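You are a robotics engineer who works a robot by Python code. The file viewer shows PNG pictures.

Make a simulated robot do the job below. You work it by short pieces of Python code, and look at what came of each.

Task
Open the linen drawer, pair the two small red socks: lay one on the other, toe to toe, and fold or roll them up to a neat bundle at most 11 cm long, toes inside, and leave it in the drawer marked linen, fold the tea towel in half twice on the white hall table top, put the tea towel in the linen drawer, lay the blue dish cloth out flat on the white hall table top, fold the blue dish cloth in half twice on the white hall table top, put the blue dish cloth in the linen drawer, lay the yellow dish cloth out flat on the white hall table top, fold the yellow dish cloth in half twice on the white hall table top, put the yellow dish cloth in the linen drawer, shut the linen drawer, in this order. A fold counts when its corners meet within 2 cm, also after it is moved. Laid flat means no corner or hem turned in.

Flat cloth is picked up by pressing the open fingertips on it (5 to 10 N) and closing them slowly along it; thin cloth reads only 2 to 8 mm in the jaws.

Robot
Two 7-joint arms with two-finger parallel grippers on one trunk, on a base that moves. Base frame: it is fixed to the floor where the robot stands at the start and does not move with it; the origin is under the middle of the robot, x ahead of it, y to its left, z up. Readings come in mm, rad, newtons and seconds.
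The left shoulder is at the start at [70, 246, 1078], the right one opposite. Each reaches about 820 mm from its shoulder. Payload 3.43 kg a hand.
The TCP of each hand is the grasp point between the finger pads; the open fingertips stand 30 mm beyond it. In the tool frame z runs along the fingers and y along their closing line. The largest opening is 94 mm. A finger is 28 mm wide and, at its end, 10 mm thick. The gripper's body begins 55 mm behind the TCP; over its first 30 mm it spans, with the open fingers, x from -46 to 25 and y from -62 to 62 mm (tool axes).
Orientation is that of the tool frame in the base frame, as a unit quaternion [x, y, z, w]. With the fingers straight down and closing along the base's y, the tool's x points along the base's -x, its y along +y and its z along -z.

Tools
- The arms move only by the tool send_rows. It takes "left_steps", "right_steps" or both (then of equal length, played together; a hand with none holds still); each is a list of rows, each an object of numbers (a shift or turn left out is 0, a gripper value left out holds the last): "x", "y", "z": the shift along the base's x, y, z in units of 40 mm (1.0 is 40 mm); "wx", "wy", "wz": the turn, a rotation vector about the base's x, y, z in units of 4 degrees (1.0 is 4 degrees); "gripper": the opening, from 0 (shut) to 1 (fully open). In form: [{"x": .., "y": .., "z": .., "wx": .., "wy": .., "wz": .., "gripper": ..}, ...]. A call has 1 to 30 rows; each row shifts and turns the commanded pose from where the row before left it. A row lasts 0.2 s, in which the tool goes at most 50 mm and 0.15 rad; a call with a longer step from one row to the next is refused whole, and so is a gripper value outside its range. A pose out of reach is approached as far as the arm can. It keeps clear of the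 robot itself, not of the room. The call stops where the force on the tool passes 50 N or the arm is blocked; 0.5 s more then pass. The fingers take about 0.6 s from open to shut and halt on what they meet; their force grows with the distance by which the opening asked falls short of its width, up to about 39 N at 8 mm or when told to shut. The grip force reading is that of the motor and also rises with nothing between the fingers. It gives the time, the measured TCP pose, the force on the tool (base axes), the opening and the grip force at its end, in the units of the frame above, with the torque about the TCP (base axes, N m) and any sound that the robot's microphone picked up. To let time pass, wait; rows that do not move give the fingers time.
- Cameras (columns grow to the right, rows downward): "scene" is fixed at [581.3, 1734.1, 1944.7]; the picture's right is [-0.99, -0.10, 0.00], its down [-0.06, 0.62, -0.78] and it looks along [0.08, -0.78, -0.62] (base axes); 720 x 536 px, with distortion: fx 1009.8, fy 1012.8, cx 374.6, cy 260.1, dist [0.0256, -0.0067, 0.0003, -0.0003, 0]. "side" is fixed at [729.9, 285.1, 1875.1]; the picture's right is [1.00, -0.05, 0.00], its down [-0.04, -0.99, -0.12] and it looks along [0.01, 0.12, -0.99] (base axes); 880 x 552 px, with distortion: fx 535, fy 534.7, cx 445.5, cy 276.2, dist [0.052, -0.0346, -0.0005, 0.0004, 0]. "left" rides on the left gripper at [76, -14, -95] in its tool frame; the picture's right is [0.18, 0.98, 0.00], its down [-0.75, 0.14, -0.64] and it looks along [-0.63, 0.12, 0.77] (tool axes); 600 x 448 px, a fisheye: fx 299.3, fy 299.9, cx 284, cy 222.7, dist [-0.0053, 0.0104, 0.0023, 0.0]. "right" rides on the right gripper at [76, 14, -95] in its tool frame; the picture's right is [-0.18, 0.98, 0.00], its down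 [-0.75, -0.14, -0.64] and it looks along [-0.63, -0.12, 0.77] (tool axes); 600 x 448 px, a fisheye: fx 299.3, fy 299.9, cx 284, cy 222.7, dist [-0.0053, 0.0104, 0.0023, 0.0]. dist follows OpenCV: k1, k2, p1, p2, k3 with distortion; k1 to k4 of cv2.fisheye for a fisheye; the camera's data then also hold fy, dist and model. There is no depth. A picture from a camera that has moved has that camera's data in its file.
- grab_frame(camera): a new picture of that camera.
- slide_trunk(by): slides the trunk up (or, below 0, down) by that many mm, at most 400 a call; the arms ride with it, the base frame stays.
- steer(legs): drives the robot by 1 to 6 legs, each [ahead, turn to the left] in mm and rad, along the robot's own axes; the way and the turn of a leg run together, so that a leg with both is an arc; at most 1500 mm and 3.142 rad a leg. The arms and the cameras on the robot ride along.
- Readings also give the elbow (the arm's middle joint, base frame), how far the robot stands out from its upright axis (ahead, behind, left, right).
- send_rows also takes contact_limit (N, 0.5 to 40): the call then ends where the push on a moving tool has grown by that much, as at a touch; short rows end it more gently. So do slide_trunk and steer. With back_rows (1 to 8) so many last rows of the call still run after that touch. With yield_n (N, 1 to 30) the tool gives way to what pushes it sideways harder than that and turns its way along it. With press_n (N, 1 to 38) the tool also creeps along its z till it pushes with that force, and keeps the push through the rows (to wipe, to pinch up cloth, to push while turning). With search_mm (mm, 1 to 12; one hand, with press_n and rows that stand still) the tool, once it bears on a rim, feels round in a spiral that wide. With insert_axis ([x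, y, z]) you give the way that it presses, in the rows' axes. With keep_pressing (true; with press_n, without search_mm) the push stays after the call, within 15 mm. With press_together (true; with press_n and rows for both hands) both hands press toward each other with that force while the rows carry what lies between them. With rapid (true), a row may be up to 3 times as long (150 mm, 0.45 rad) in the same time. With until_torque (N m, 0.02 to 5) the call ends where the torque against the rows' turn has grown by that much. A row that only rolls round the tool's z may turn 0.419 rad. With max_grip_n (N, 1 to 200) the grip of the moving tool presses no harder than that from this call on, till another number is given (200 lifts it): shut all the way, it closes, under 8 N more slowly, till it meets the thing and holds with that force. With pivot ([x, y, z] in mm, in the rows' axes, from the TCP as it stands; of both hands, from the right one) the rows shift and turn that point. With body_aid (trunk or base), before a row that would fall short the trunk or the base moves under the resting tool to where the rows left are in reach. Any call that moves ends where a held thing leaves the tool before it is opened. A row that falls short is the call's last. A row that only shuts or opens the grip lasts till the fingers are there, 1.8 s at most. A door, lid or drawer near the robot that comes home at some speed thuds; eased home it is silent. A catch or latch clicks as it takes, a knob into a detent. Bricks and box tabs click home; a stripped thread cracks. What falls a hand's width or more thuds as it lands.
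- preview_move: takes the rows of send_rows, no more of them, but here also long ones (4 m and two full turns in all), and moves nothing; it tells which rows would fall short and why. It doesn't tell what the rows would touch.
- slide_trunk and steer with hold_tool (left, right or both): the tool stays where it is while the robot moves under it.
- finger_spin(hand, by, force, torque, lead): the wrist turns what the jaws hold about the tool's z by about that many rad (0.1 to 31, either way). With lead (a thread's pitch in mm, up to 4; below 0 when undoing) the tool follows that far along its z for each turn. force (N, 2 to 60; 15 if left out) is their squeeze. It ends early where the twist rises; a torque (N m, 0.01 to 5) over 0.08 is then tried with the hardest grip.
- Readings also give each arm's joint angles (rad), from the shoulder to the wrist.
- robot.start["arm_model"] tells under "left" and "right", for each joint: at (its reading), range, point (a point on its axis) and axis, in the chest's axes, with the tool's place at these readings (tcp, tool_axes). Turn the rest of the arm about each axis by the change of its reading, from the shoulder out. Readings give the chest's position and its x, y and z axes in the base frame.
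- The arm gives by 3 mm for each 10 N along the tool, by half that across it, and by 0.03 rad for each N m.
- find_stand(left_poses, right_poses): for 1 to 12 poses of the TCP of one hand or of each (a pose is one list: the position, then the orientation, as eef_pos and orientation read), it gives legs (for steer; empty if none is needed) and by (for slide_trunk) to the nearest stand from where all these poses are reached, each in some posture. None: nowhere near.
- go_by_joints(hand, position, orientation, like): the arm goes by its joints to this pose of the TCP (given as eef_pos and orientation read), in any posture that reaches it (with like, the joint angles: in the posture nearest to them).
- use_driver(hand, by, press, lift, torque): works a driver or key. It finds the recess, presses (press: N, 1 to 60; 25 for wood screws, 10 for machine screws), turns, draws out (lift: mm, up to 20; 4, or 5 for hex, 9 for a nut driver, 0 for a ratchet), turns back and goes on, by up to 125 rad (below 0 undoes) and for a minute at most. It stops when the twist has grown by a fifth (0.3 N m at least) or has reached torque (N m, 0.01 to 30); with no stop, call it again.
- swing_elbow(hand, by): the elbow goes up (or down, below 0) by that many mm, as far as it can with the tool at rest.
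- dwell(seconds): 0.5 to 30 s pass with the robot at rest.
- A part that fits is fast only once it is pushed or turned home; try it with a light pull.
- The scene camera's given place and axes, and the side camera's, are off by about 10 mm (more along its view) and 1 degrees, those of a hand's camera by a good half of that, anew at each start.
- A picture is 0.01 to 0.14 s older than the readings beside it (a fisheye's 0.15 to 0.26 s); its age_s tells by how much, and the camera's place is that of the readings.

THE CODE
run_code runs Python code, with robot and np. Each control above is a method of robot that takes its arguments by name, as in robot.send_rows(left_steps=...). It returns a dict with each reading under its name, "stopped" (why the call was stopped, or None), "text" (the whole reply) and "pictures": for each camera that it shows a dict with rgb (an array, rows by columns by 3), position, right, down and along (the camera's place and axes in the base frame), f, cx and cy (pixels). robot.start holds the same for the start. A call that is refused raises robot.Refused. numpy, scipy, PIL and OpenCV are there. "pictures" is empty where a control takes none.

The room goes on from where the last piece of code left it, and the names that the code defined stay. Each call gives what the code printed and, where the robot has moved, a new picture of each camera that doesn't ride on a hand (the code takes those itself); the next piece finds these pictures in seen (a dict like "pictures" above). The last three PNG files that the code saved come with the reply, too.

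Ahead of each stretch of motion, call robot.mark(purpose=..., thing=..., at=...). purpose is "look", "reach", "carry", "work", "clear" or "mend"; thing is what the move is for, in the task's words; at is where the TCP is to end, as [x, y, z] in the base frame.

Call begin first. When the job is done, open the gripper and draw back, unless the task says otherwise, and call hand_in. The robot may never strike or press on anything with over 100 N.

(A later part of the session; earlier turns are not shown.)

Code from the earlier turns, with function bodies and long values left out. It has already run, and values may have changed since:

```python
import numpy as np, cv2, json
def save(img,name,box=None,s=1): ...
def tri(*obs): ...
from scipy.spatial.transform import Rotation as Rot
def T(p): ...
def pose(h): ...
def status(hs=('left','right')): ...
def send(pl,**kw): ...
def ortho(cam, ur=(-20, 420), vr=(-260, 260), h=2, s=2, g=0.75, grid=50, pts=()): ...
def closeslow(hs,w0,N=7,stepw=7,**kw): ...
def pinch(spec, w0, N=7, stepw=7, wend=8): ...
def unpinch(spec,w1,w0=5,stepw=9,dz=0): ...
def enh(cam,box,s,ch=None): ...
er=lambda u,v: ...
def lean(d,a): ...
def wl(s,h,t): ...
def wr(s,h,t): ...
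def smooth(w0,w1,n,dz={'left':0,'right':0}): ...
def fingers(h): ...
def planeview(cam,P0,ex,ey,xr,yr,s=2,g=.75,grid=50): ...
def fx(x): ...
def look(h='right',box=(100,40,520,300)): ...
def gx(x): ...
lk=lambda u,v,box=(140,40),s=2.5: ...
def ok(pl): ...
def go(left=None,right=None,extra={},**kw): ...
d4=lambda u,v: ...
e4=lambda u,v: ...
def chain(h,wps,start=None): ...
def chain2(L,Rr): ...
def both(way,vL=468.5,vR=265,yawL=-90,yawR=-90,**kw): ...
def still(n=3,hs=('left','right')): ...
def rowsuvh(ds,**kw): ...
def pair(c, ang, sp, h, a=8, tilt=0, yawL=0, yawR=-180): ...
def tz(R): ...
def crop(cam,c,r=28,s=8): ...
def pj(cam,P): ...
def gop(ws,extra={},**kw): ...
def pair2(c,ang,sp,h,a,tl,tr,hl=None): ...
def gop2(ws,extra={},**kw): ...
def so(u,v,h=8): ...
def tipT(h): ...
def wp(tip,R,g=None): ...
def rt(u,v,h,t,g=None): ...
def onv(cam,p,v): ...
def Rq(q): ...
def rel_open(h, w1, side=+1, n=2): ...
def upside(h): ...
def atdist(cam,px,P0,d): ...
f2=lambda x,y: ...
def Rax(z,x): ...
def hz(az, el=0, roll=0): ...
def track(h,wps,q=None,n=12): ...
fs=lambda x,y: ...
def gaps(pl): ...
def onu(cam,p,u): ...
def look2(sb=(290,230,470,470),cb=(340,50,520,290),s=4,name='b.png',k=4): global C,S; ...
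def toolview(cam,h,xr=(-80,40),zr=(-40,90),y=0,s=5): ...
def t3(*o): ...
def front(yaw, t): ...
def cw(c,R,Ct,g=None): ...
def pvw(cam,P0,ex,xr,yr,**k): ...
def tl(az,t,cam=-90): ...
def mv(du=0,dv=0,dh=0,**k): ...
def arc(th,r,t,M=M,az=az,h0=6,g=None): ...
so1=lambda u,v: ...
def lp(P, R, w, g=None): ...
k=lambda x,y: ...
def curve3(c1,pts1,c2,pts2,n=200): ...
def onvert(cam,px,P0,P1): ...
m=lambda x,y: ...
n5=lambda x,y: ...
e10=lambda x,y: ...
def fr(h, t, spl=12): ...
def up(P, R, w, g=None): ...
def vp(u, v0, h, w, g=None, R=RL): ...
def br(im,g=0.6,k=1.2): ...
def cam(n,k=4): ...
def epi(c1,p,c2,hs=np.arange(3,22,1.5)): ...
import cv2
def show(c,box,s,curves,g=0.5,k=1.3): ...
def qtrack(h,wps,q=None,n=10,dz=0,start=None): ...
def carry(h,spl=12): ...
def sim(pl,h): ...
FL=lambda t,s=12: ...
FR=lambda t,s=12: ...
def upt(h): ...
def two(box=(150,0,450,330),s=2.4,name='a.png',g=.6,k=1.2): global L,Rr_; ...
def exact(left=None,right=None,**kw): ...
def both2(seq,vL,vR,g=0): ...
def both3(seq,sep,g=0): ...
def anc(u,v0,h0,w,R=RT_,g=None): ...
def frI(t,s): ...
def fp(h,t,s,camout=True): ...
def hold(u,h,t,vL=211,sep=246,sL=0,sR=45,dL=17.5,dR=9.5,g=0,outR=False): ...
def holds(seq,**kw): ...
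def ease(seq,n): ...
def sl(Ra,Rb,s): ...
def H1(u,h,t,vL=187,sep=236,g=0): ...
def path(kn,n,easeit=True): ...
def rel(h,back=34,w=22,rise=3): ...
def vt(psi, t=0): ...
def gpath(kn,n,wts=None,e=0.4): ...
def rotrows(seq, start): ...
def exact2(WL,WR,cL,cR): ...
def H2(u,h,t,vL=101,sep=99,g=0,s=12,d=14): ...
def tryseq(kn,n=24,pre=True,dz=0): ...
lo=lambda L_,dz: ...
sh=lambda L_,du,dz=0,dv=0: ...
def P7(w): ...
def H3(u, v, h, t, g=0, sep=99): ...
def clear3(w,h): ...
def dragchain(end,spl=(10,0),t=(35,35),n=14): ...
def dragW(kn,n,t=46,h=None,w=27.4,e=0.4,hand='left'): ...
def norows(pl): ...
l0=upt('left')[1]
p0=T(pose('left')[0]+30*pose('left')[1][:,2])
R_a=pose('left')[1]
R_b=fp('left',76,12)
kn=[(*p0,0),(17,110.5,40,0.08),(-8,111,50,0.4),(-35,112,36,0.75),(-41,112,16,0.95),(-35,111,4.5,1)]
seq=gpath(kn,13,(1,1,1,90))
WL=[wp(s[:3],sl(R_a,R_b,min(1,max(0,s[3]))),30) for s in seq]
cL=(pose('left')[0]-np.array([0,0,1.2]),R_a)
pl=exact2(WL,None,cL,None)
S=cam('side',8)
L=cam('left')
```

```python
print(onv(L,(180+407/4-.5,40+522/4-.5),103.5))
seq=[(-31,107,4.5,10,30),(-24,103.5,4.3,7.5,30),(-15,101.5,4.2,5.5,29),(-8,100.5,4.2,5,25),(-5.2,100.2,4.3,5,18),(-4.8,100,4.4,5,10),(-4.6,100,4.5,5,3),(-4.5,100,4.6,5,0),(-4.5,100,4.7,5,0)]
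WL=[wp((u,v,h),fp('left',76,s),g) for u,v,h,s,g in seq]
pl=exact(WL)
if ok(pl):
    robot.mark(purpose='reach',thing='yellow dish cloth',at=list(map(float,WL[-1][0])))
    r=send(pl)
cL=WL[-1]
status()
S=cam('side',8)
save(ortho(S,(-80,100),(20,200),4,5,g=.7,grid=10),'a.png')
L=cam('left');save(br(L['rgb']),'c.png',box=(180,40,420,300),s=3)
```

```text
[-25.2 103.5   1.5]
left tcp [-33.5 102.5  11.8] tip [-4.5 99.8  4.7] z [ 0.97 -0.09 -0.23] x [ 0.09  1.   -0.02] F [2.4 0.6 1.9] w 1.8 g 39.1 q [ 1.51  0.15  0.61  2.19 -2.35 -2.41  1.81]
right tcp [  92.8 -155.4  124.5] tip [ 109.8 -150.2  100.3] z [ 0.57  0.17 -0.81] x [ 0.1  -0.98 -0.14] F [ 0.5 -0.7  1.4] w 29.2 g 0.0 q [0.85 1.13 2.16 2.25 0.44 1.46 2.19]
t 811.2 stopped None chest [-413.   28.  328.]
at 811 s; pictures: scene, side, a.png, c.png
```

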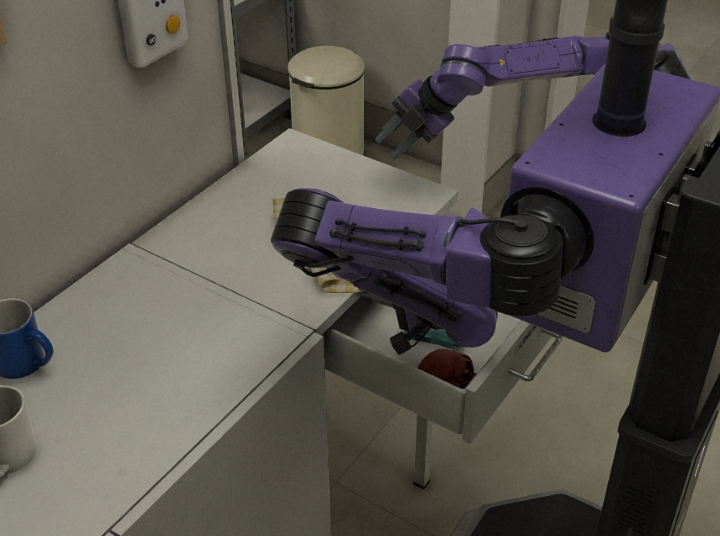

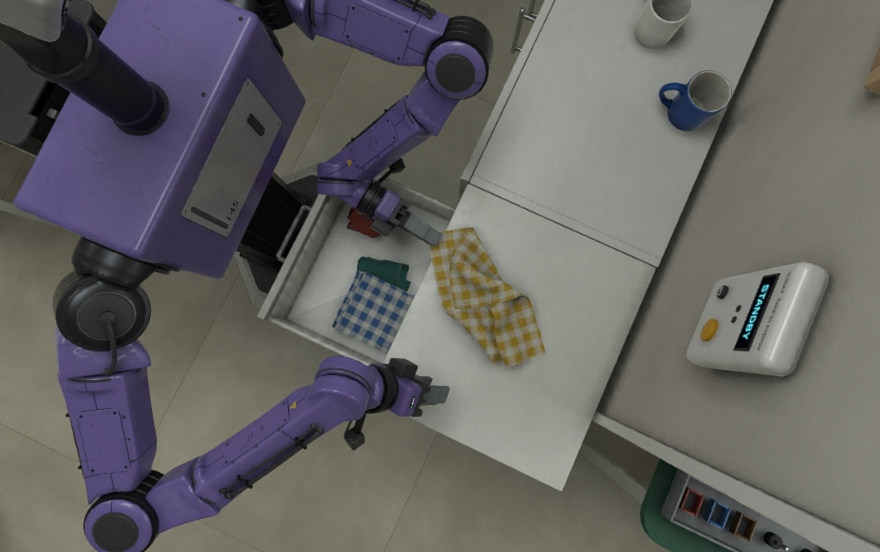

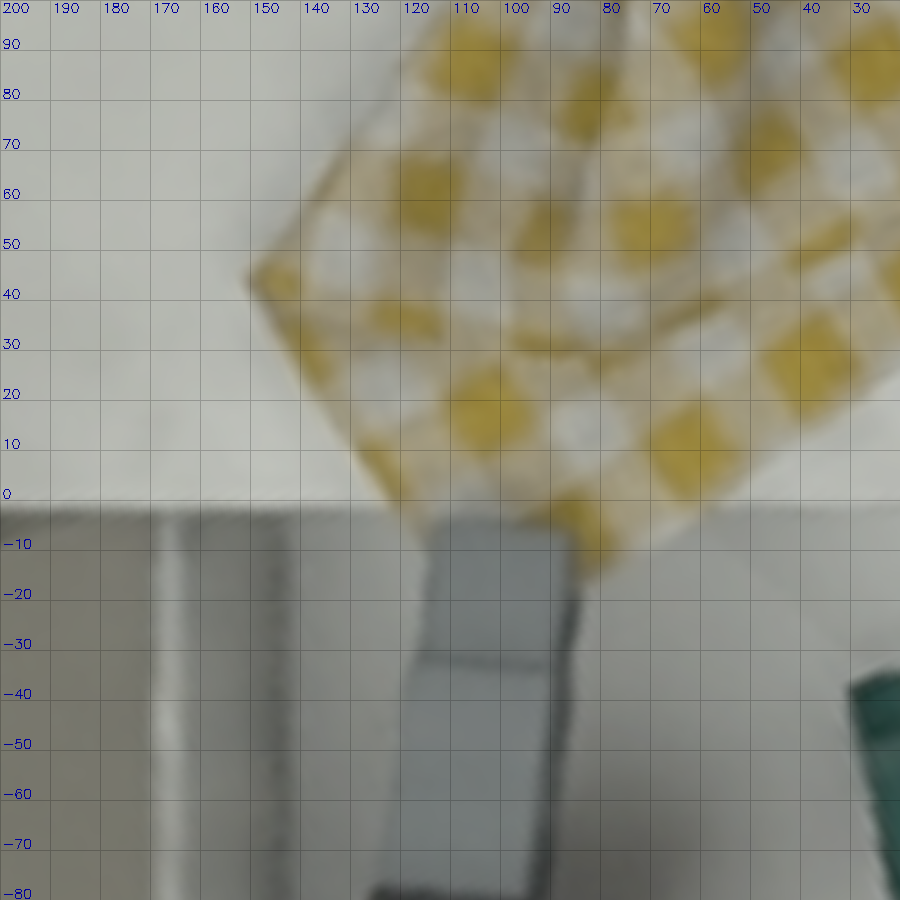

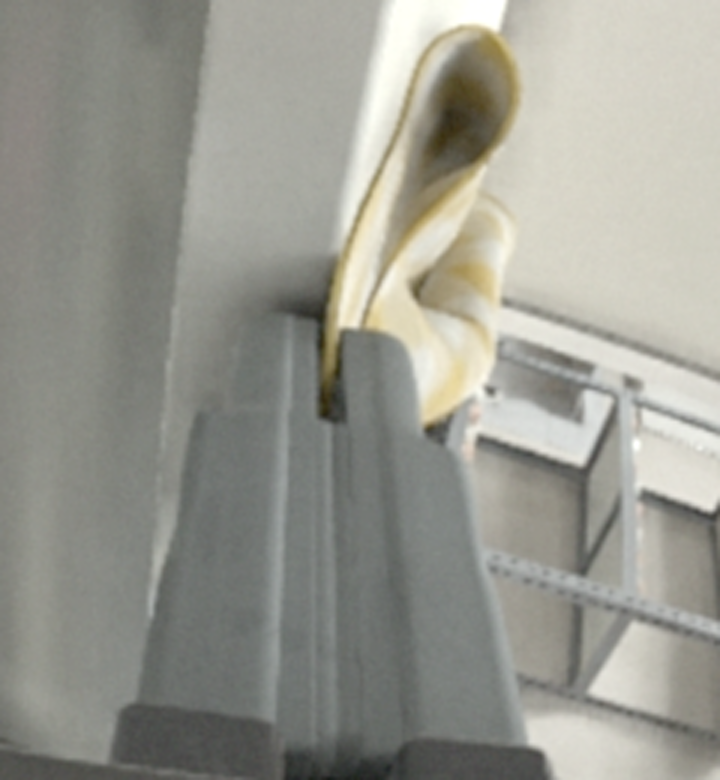

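```python
kL=[(-4.5,100,4.7,76,5),(-3,100,26,66,5),(25,102,80,45,5),(70,110,170,24,5),(115,122,280,12,6),(140,130,378,6,7)]
n=28
sL_=gpath(kL,n,(1,1,1,2.6,2.6),e=0.4)
WL=[wp(s[:3],fp('left',s[3],s[4]),0) for s in sL_]
R_a=pose('right')[1];R_b=hz(55,15,0)
sR_=gpath([(109.8,-150,100,0),(95,-110,135,0.5),(75,-30,140,1)],n,(1,1,1,150),e=0.8)
WR=[wp(s[:3],sl(R_a,R_b,min(1,max(0,s[3]))),30+14*s[3]) for s in sR_]
pl=exact2(WL,WR,cL,pose('right'))
if ok(pl):
    robot.mark(purpose='work',thing='yellow dish cloth',at=list(map(float,WL[-1][0])))
    r=send(pl)
status()
S=cam('side',4);C=cam('scene',4)
save(br(C['rgb'],.7,1.3),'a.png',box=(170,0,400,300),s=3.6)
two((100,0,500,330),1.9,'c.png')
```

```text
left tcp [136.9 133.9 407.6] tip [140.1 130.3 378. ] z [ 0.11 -0.12 -0.99] x [ 0.01  0.99 -0.12] F [-0.7 -1.2 -1.9] w 1.8 g 39.3 q [ 2.36  0.33  1.13  1.18 -0.2  -1.92 -0.24]
right tcp [ 58.4 -53.3 147.9] tip [ 75.  -29.5 140.2] z [ 0.55  0.79 -0.26] x [0.15 0.21 0.97] F [ 1.7 -3.4  2.6] w 42.5 g 0.0 q [ 1.08  1.26  1.63  2.28 -0.02  0.15  1.17]
t 817.5 stopped None chest [-413.   28.  329.]
at 823 s; pictures: scene, side, a.png, c.png
```

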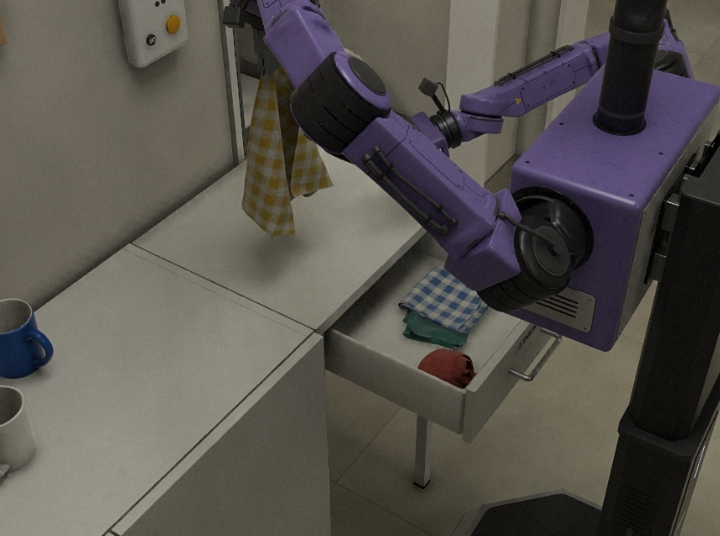

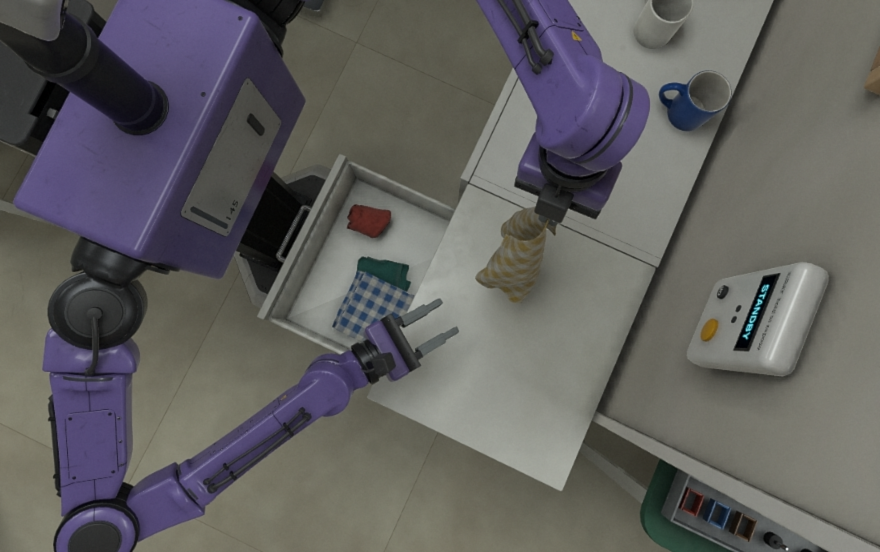

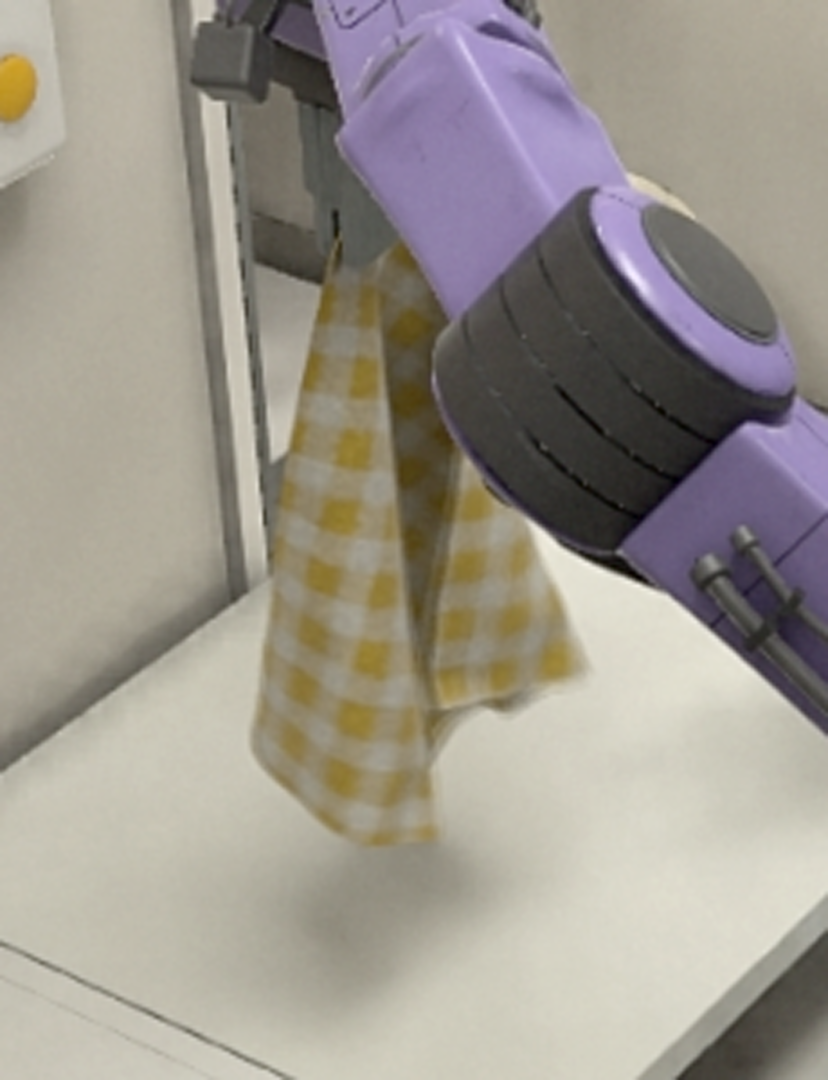

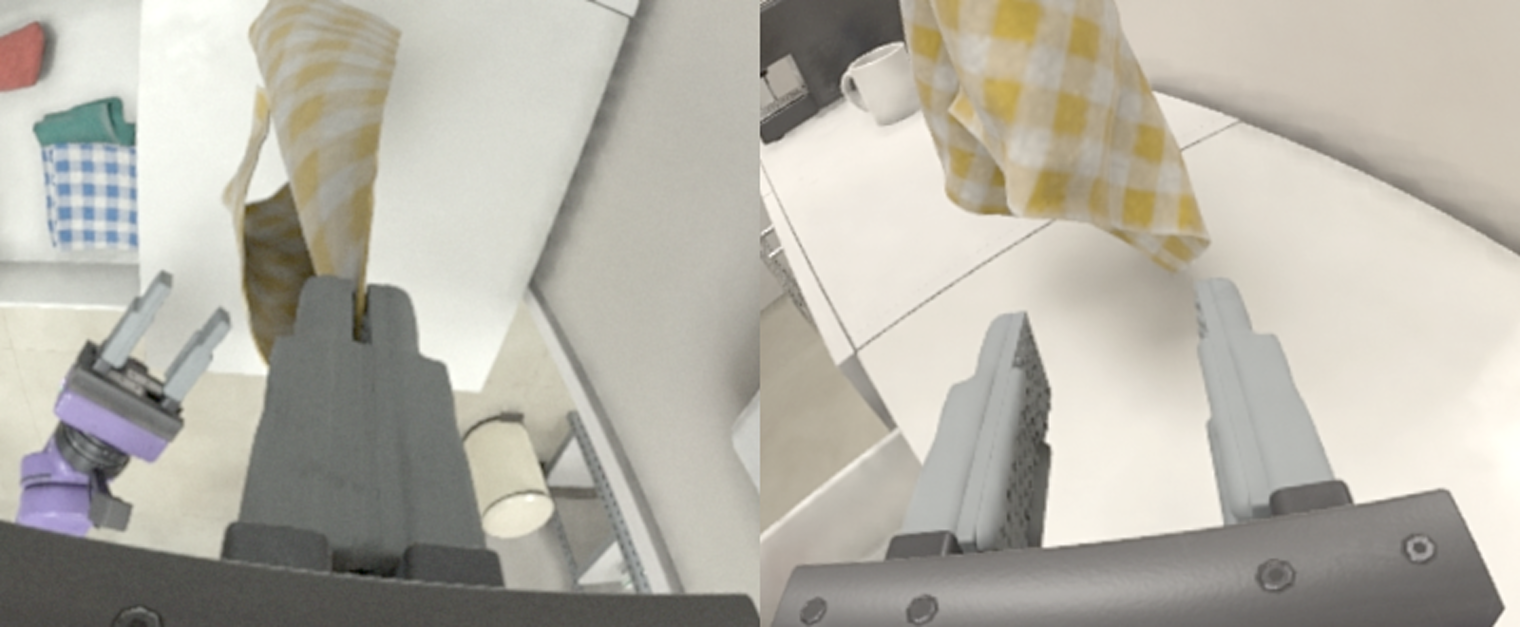

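```python
S=cam('side',8);C=cam('scene',8);L=cam('left',8);Rr_=cam('right',8)
save(np.hstack([cv2.resize(br(C['rgb'],.7,1.3)[110:250,230:350],None,fx=7,fy=7,interpolation=cv2.INTER_CUBIC),cv2.resize(br(S['rgb'],.7,1.15)[190:330,460:570],None,fx=7,fy=7,interpolation=cv2.INTER_CUBIC)]),'a.png')
save(br(L['rgb'],.7,1.1),'b.png',box=(190,0,340,210),s=5)
save(br(Rr_['rgb'],.8,1.05),'c.png',box=(150,0,360,170),s=5)
```

```text
at 823 s; pictures: a.png, b.png, c.png
```

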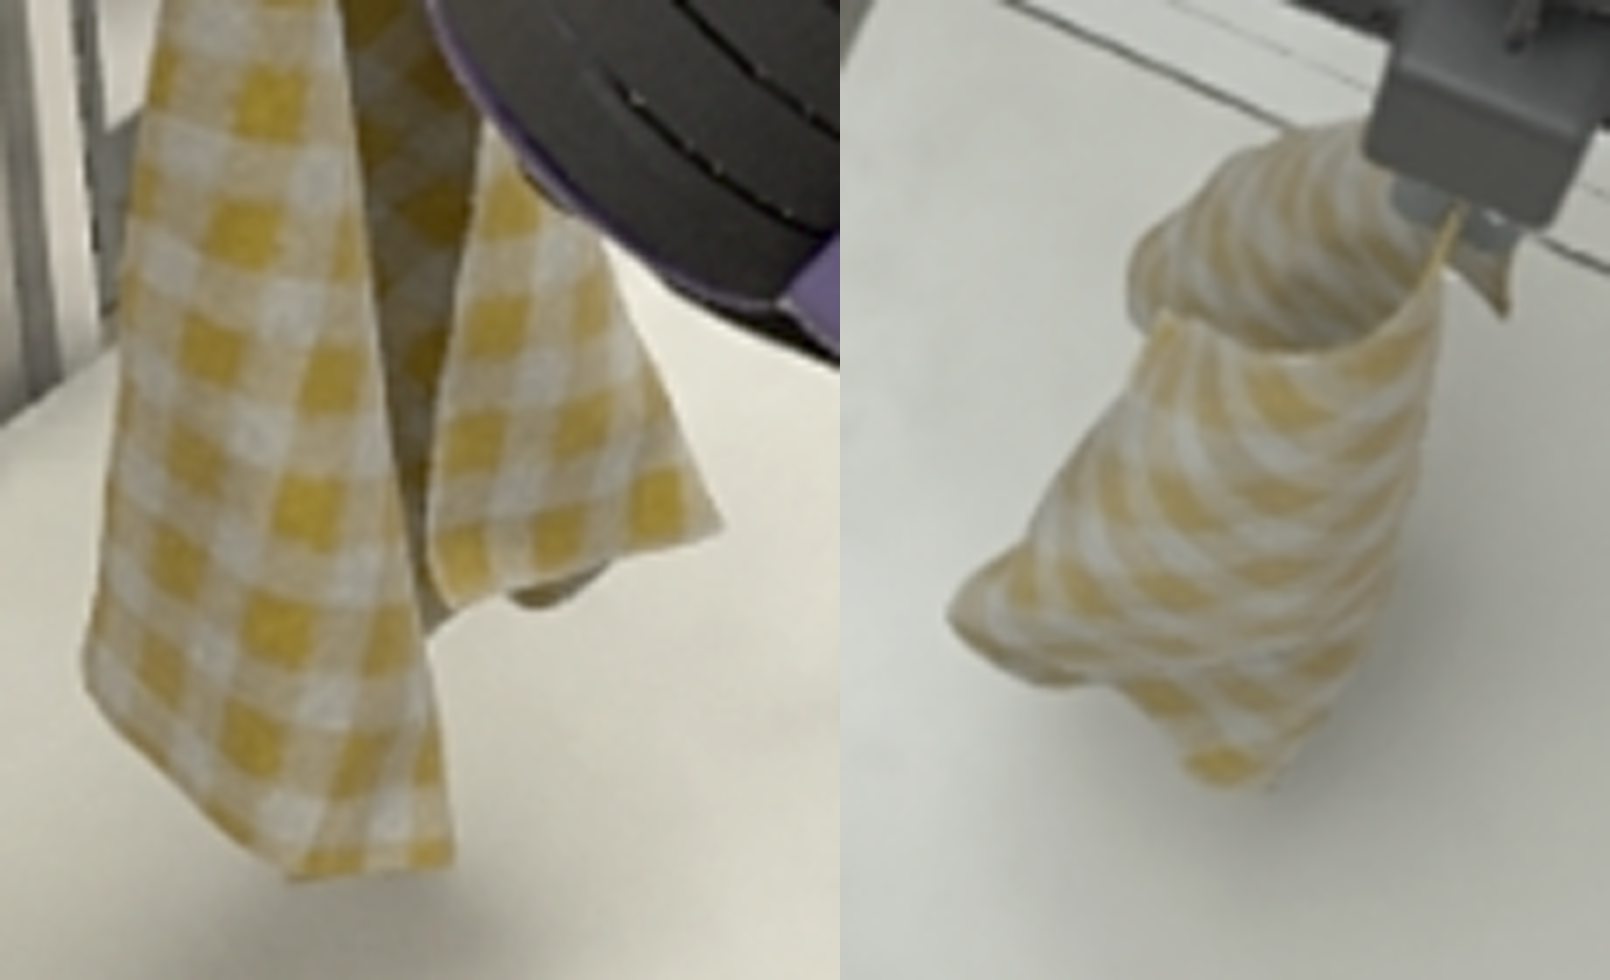

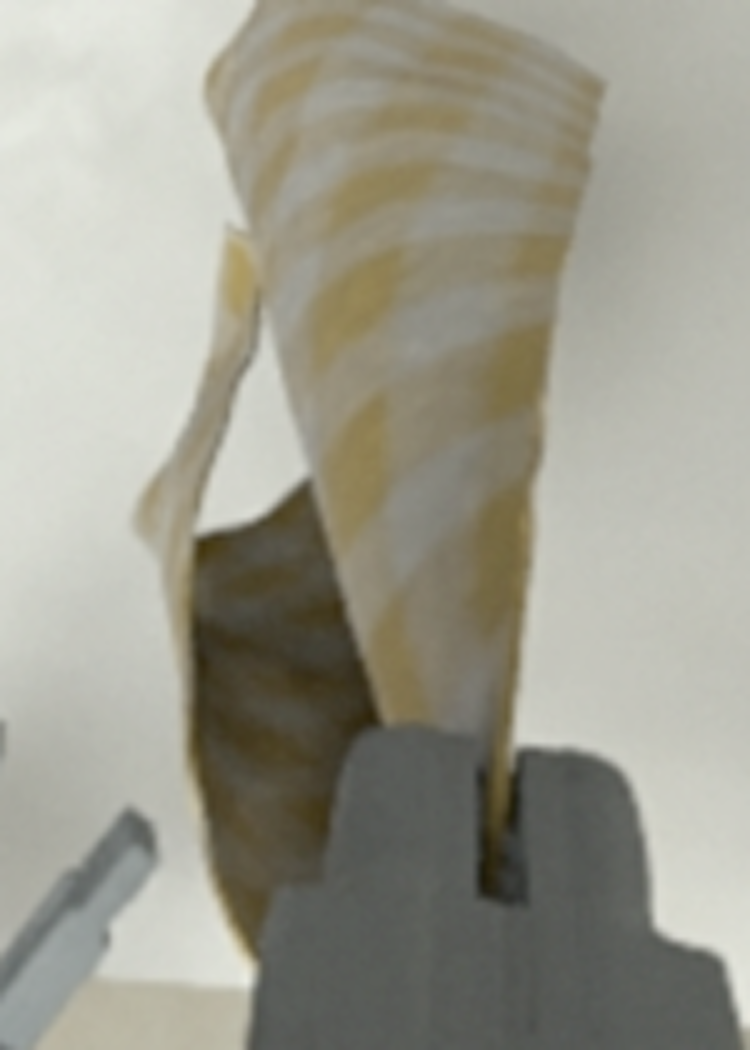

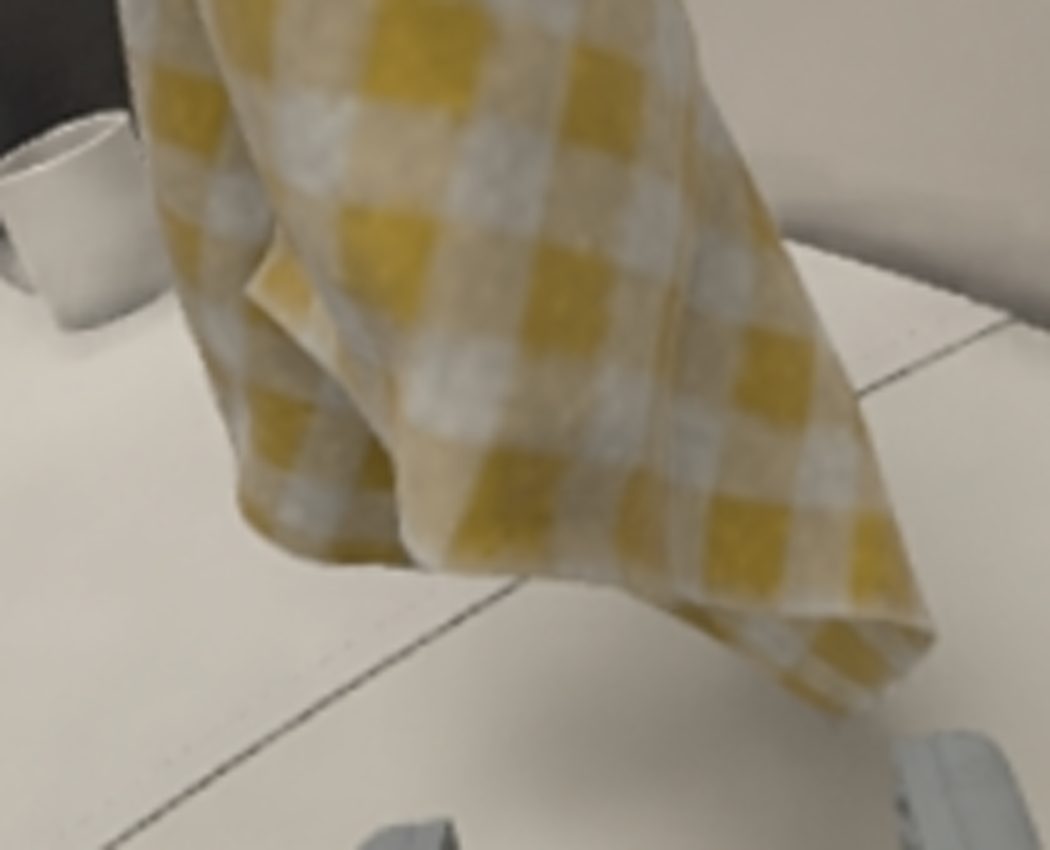

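```python
sc=lambda x,y:(C,(230+x/7-.5,110+y/7-.5));sd=lambda x,y:(S,(460+(x-840)/7-.5,190+y/7-.5))
lc=lambda x,y:(L,(190+x/5-.5,y/5-.5));rc=lambda x,y:(Rr_,(150+x/5-.5,y/5-.5))
print('K4',t3(lc(228,228),rc(248,290)),t3(lc(228,228),rc(248,290),sd(1165,312)),t3(lc(228,228),rc(248,290),sd(1165,312),sc(450,610)))
print('pleat',t3(lc(133,520),sc(724,525),sd(948,612)),t3(lc(133,520),sc(724,525),sd(948,612),rc(415,562)))
print('K2',t3(lc(606,85),sc(85,680),sd(1505,316)))
print('low right',t3(rc(935,635),sd(1270,785)),t3(rc(935,635),sc(545,608)))
print('K3?',t3(rc(845,716),sc(290,880)),t3(rc(845,716),sc(455,865)))
```

```text
K4 (array([106.2, 130.6, 158.5]), array([0.2, 0.2])) (array([105.8, 130.5, 158.5]), array([0.2, 0.5, 0.6])) (array([106. , 130.6, 158.6]), array([0.1, 0.4, 0.7, 0.3]))
pleat (array([ 89.1,  47.7, 139.4]), array([2. , 1.2, 1.3])) (array([ 88.9,  48. , 140.2]), array([2.1, 0.9, 1.6, 0.5]))
K2 (array([182.2, 170.7, 132. ]), array([0.6, 0.7, 1.3]))
low right (array([182.4,  49.3,  69.7]), array([0.1, 0.1])) (array([161.1,  31.1,  84.4]), array([6.5, 6.5]))
K3? (array([191.7,  92.6,  18.6]), array([0.7, 0.7])) (array([166.2,  71.7,  32.7]), array([11.9, 11.9]))
at 823 s; pictures: none, as the robot has not moved
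```

```python
def poly(P,n=25):
    P=np.array(P,float);return [a+(b-a)*s for a,b in zip(P[:-1],P[1:]) for s in np.linspace(0,1,n,endpoint=False)]
def match(o,f,P):
    best=None
    for q in poly(P):
        p,r=tri(o,f(*q));e=np.sum(np.square(r))
        if best is None or e<best[0]: best=(e,T(p).round(1))
    return best[1]
hemL=[(228,228),(245,235),(260,290),(250,345),(215,430),(197,520),(190,700),(205,880),(255,965)]
hemS=[(1165,312),(1200,320),(1250,350),(1320,352),(1380,330),(1430,275),(1460,210)]
for p in [(438,585),(430,540),(430,480),(437,400),(452,310),(465,250),(483,130)]:
    print(p,match(sc(*p),lc,hemL),match(sc(*p),sd,hemS))
botL=[(228,228),(222,300),(205,370),(170,460),(133,520)];botR=[(248,290),(300,345),(350,395),(395,460),(402,535),(415,562)]
for p in [(490,594),(540,575),(600,560),(660,543)]:
    print('bottom',p,match(sc(*p),lc,botL),match(sc(*p),rc,botR))
```

```text
(438, 585) [108.7 131.4 165.1] [109.7 130.4 164. ]
(430, 540) [111.6 130.  175.5] [112.6 128.6 174.4]
(430, 480) [114.7 125.1 188. ] [114.1 125.5 188.4]
(437, 400) [114.3 121.4 207.8] [114.5 121.1 207.5]
(452, 310) [111.9 117.1 230.4] [112.7 116.2 229.5]
(465, 250) [110.5 113.4 244.7] [110.8 113.  244.4]
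(483, 130) [110.6 104.7 271.3] [109.2 106.5 272.6]
bottom (490, 594) [106.3 115.7 154.2] [104.8 117.5 155.9]
bottom (540, 575) [104.6  98.8 150.3] [103.4 100.5 151.8]
bottom (600, 560) [100.7  80.8 145.6] [101.4  80.  144.9]
bottom (660, 543) [ 95.6  64.2 142.7] [ 95.6  64.3 143. ]
at 823 s; pictures: none, as the robot has not moved
```

```python
def Rzz(a): return Rot.from_rotvec([0,0,np.radians(a)]).as_matrix()
seq=gpath([(140,130,378,0,6,7),(118,130,376,50,3,-6),(100,130,374,100,0,-18)],18,(1,1,1,2,2,2),e=0.9)
WL=[wp(s[:3],Rzz(s[3])@fp('left',s[4],s[5]),0) for s in seq]
pl=exact(WL)
if ok(pl):
    robot.mark(purpose='work',thing='yellow dish cloth',at=list(map(float,WL[-1][0])))
    r=send(pl)
status()
```

```text
Traceback (most recent call last):
  File "code362", line 7, in <module>
    r=send(pl)
  File "code9", line 56, in send
    r=upd(robot.send_rows(**{k:v[i:i+30] for k,v in pl.items()},**kw))
          ~~~~~~~~~~~~~~~^^^^^^^^^^^^^^^^^^^^^^^^^^^^^^^^^^^^^^^^^^^^
Refused: row 9 steps farther than a row can; nothing moved
at 823 s; pictures: scene, side
```

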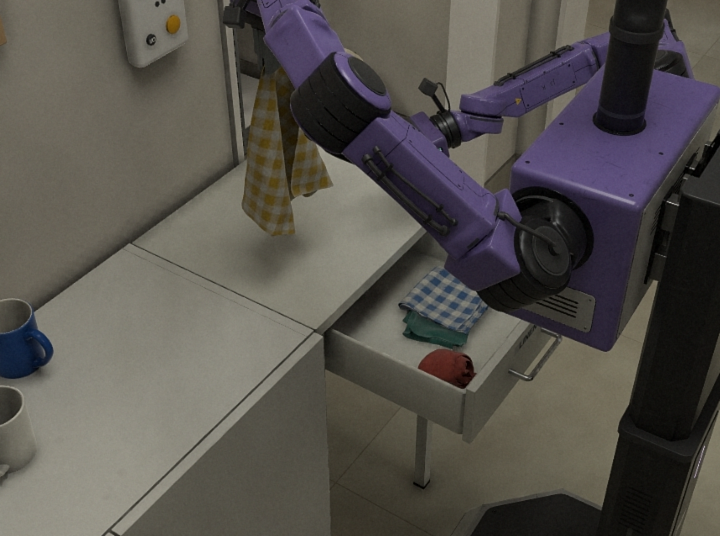

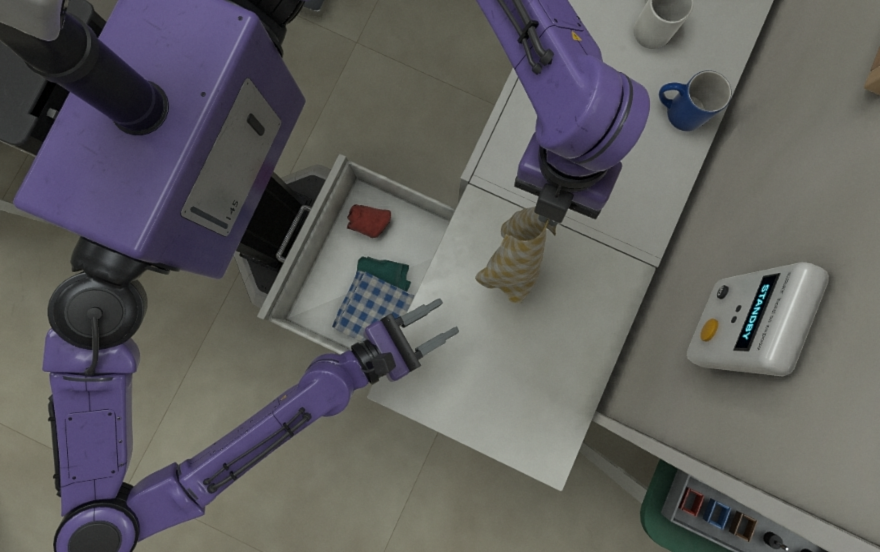

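```python
S=cam('side',8);C=cam('scene',8);L=cam('left',8);Rr_=cam('right',8)
save(np.hstack([cv2.resize(br(C['rgb'],.7,1.3)[110:250,230:350],None,fx=7,fy=7,interpolation=cv2.INTER_CUBIC),cv2.resize(br(S['rgb'],.7,1.15)[190:330,450:560],None,fx=7,fy=7,interpolation=cv2.INTER_CUBIC)]),'a.png')
save(br(L['rgb'],.7,1.1),'b.png',box=(180,60,420,280),s=4)
save(br(Rr_['rgb'],.8,1.05),'c.png',box=(120,0,400,200),s=4)
```

```text
at 823 s; pictures: a.png, b.png, c.png
```

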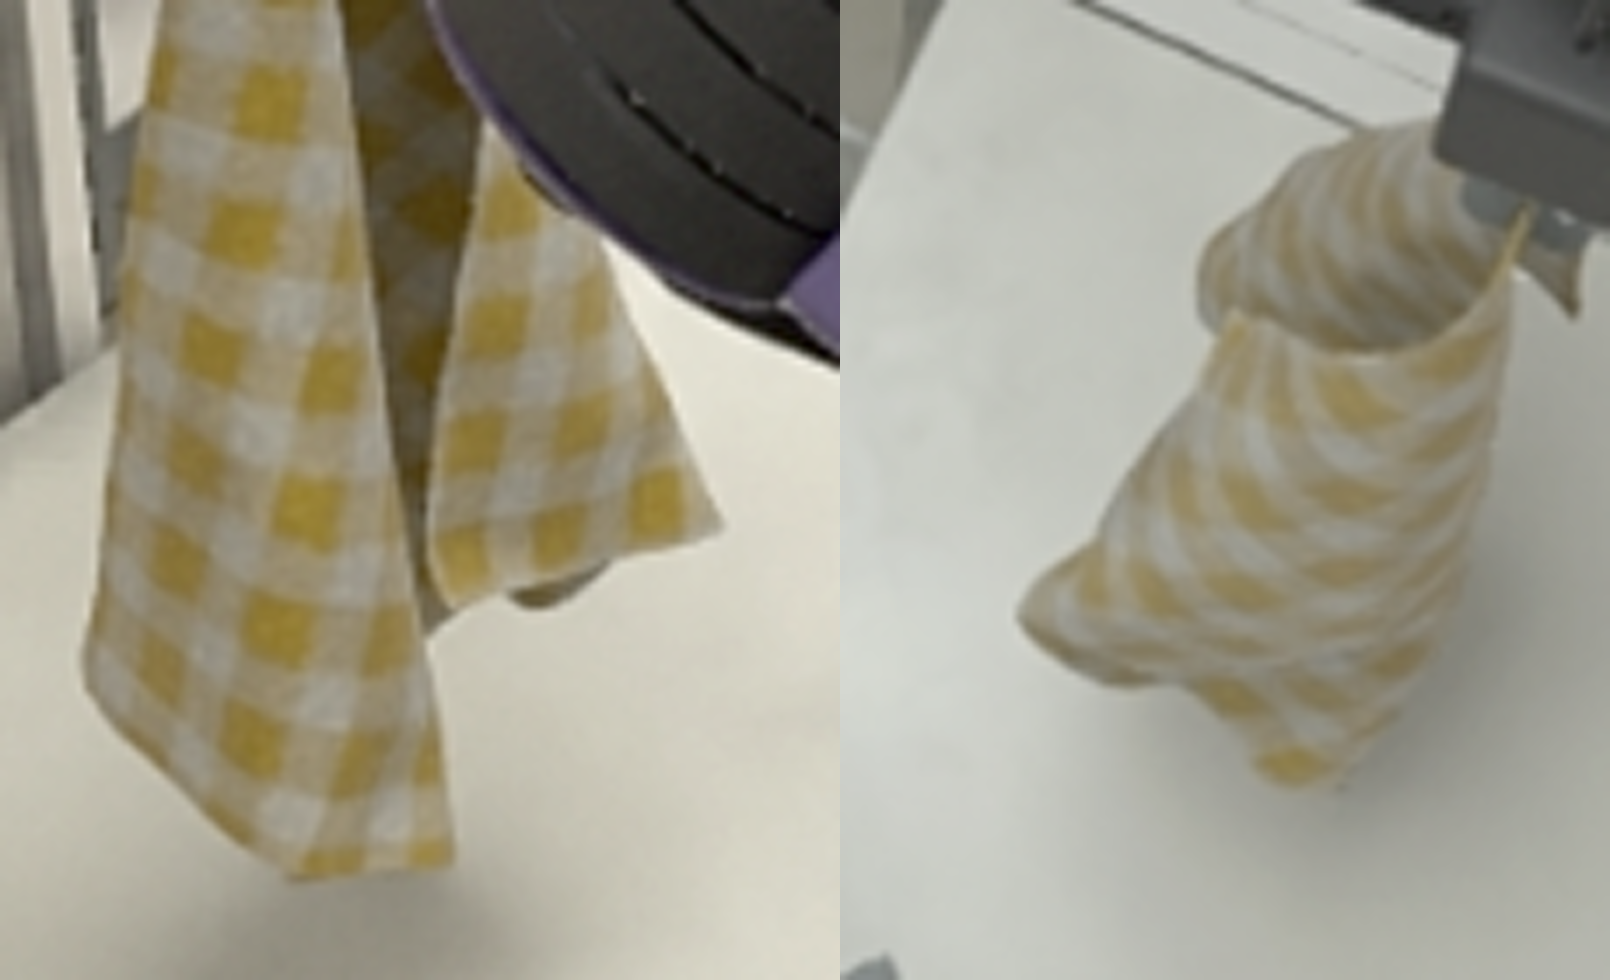

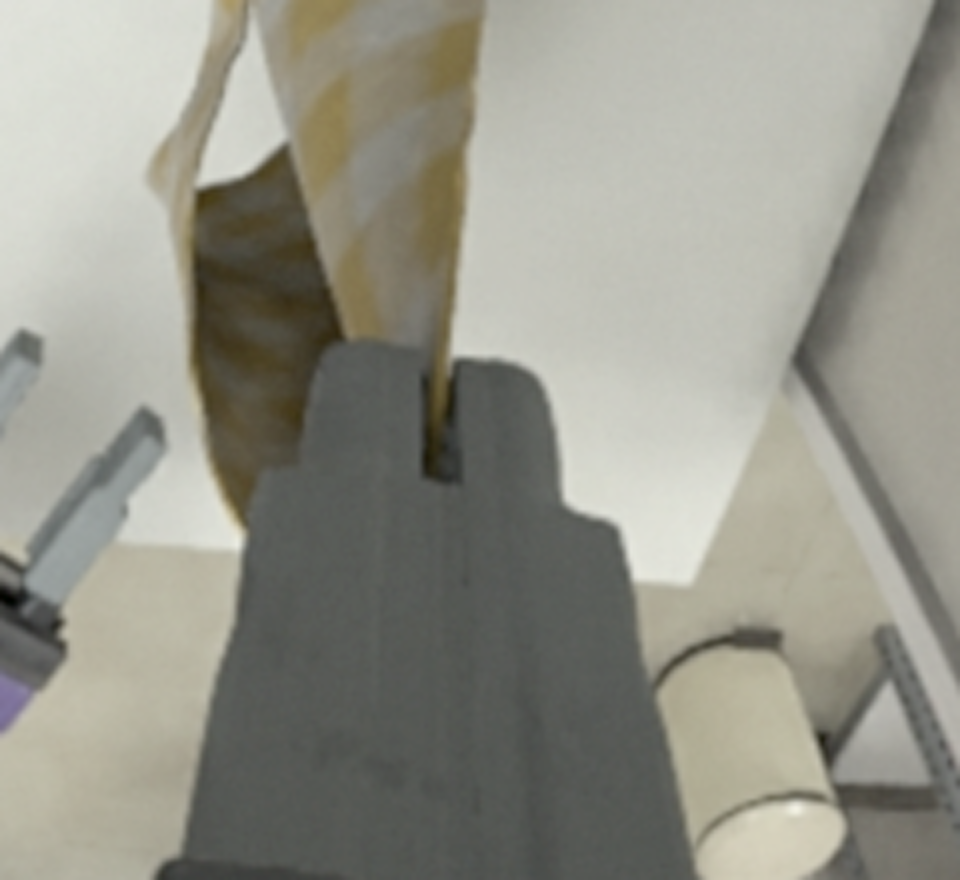

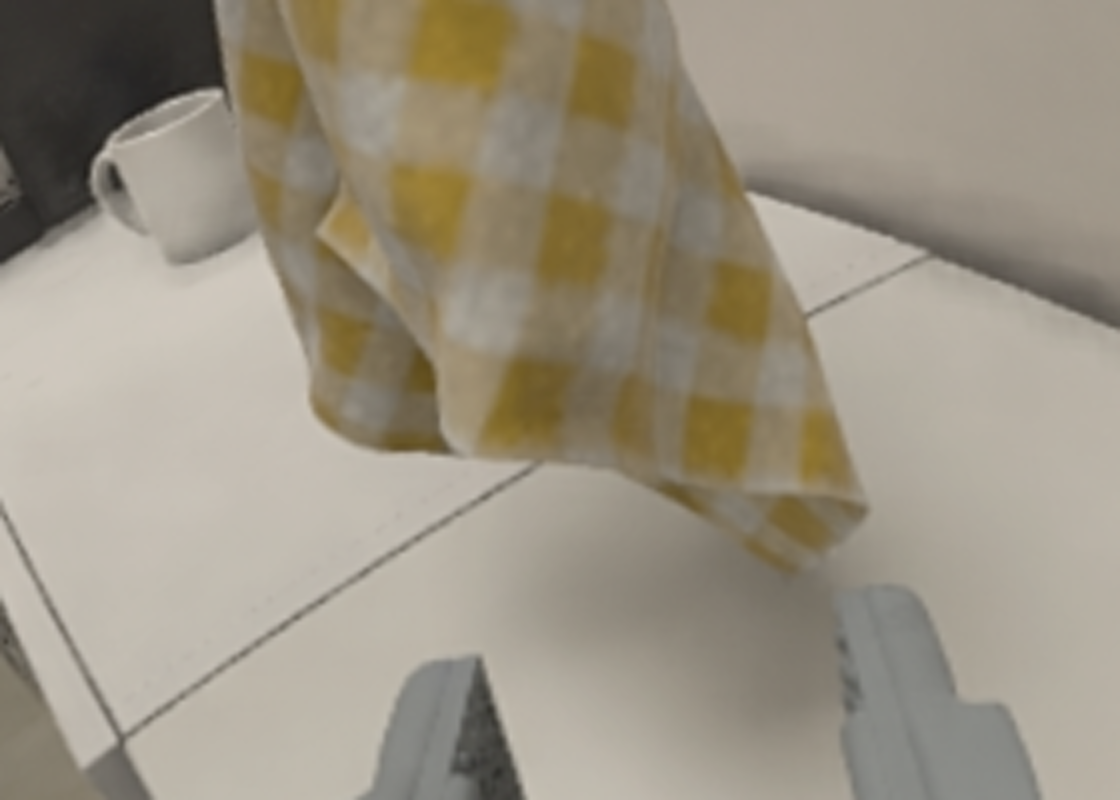

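```python
seq=gpath([(140,130,378,0,6,7),(118,130,376,50,3,-6),(100,130,374,100,0,-18)],20,(1,1,1,2,2,2),e=0.8)
WL=[wp(s[:3],Rzz(s[3])@fp('left',s[4],s[5]),0) for s in seq]
pl=exact(WL)
if ok(pl):
    robot.mark(purpose='work',thing='yellow dish cloth',at=list(map(float,WL[-1][0])))
    r=send(pl)
status()
```

```text
left tcp [109.3 131.6 402.1] tip [100.1 130.  373.5] z [-0.3  -0.06 -0.95] x [-0.94 -0.16  0.31] F [ 0.5 -0.8 -0.6] w 1.8 g 38.1 q [ 2.43 -0.04  0.53  0.85  0.81 -2.45  1.53]
right tcp [ 58.4 -53.6 147.9] tip [ 75.  -29.8 140.2] z [ 0.55  0.79 -0.26] x [0.15 0.21 0.97] F [ 1.3 -3.5  2.3] w 42.5 g 0.1 q [ 1.09  1.27  1.63  2.28 -0.02  0.15  1.16]
t 827.2 stopped None chest [-413.   28.  329.]
at 828 s; pictures: scene, side
```

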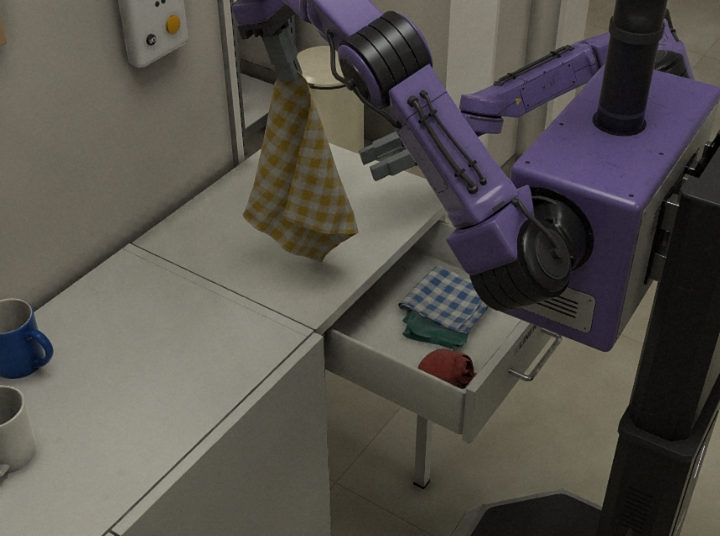

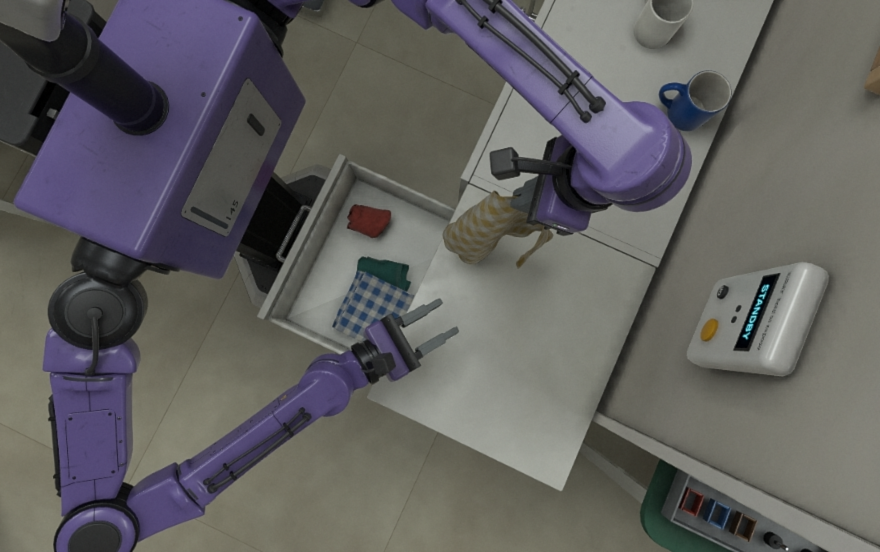

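```python
S=cam('side',8);C=cam('scene',8);L=cam('left',8);Rr_=cam('right',8)
save(np.hstack([cv2.resize(br(C['rgb'],.7,1.3)[130:270,230:370],None,fx=7,fy=7,interpolation=cv2.INTER_CUBIC),cv2.resize(br(S['rgb'],.7,1.15)[170:310,480:570],None,fx=7,fy=7,interpolation=cv2.INTER_CUBIC)]),'a.png')
save(br(L['rgb'],.7,1.1),'b.png',box=(140,0,420,260),s=4)
save(br(Rr_['rgb'],.8,1.05),'c.png',box=(80,0,380,200),s=4)
```

```text
at 828 s; pictures: a.png, b.png, c.png
```

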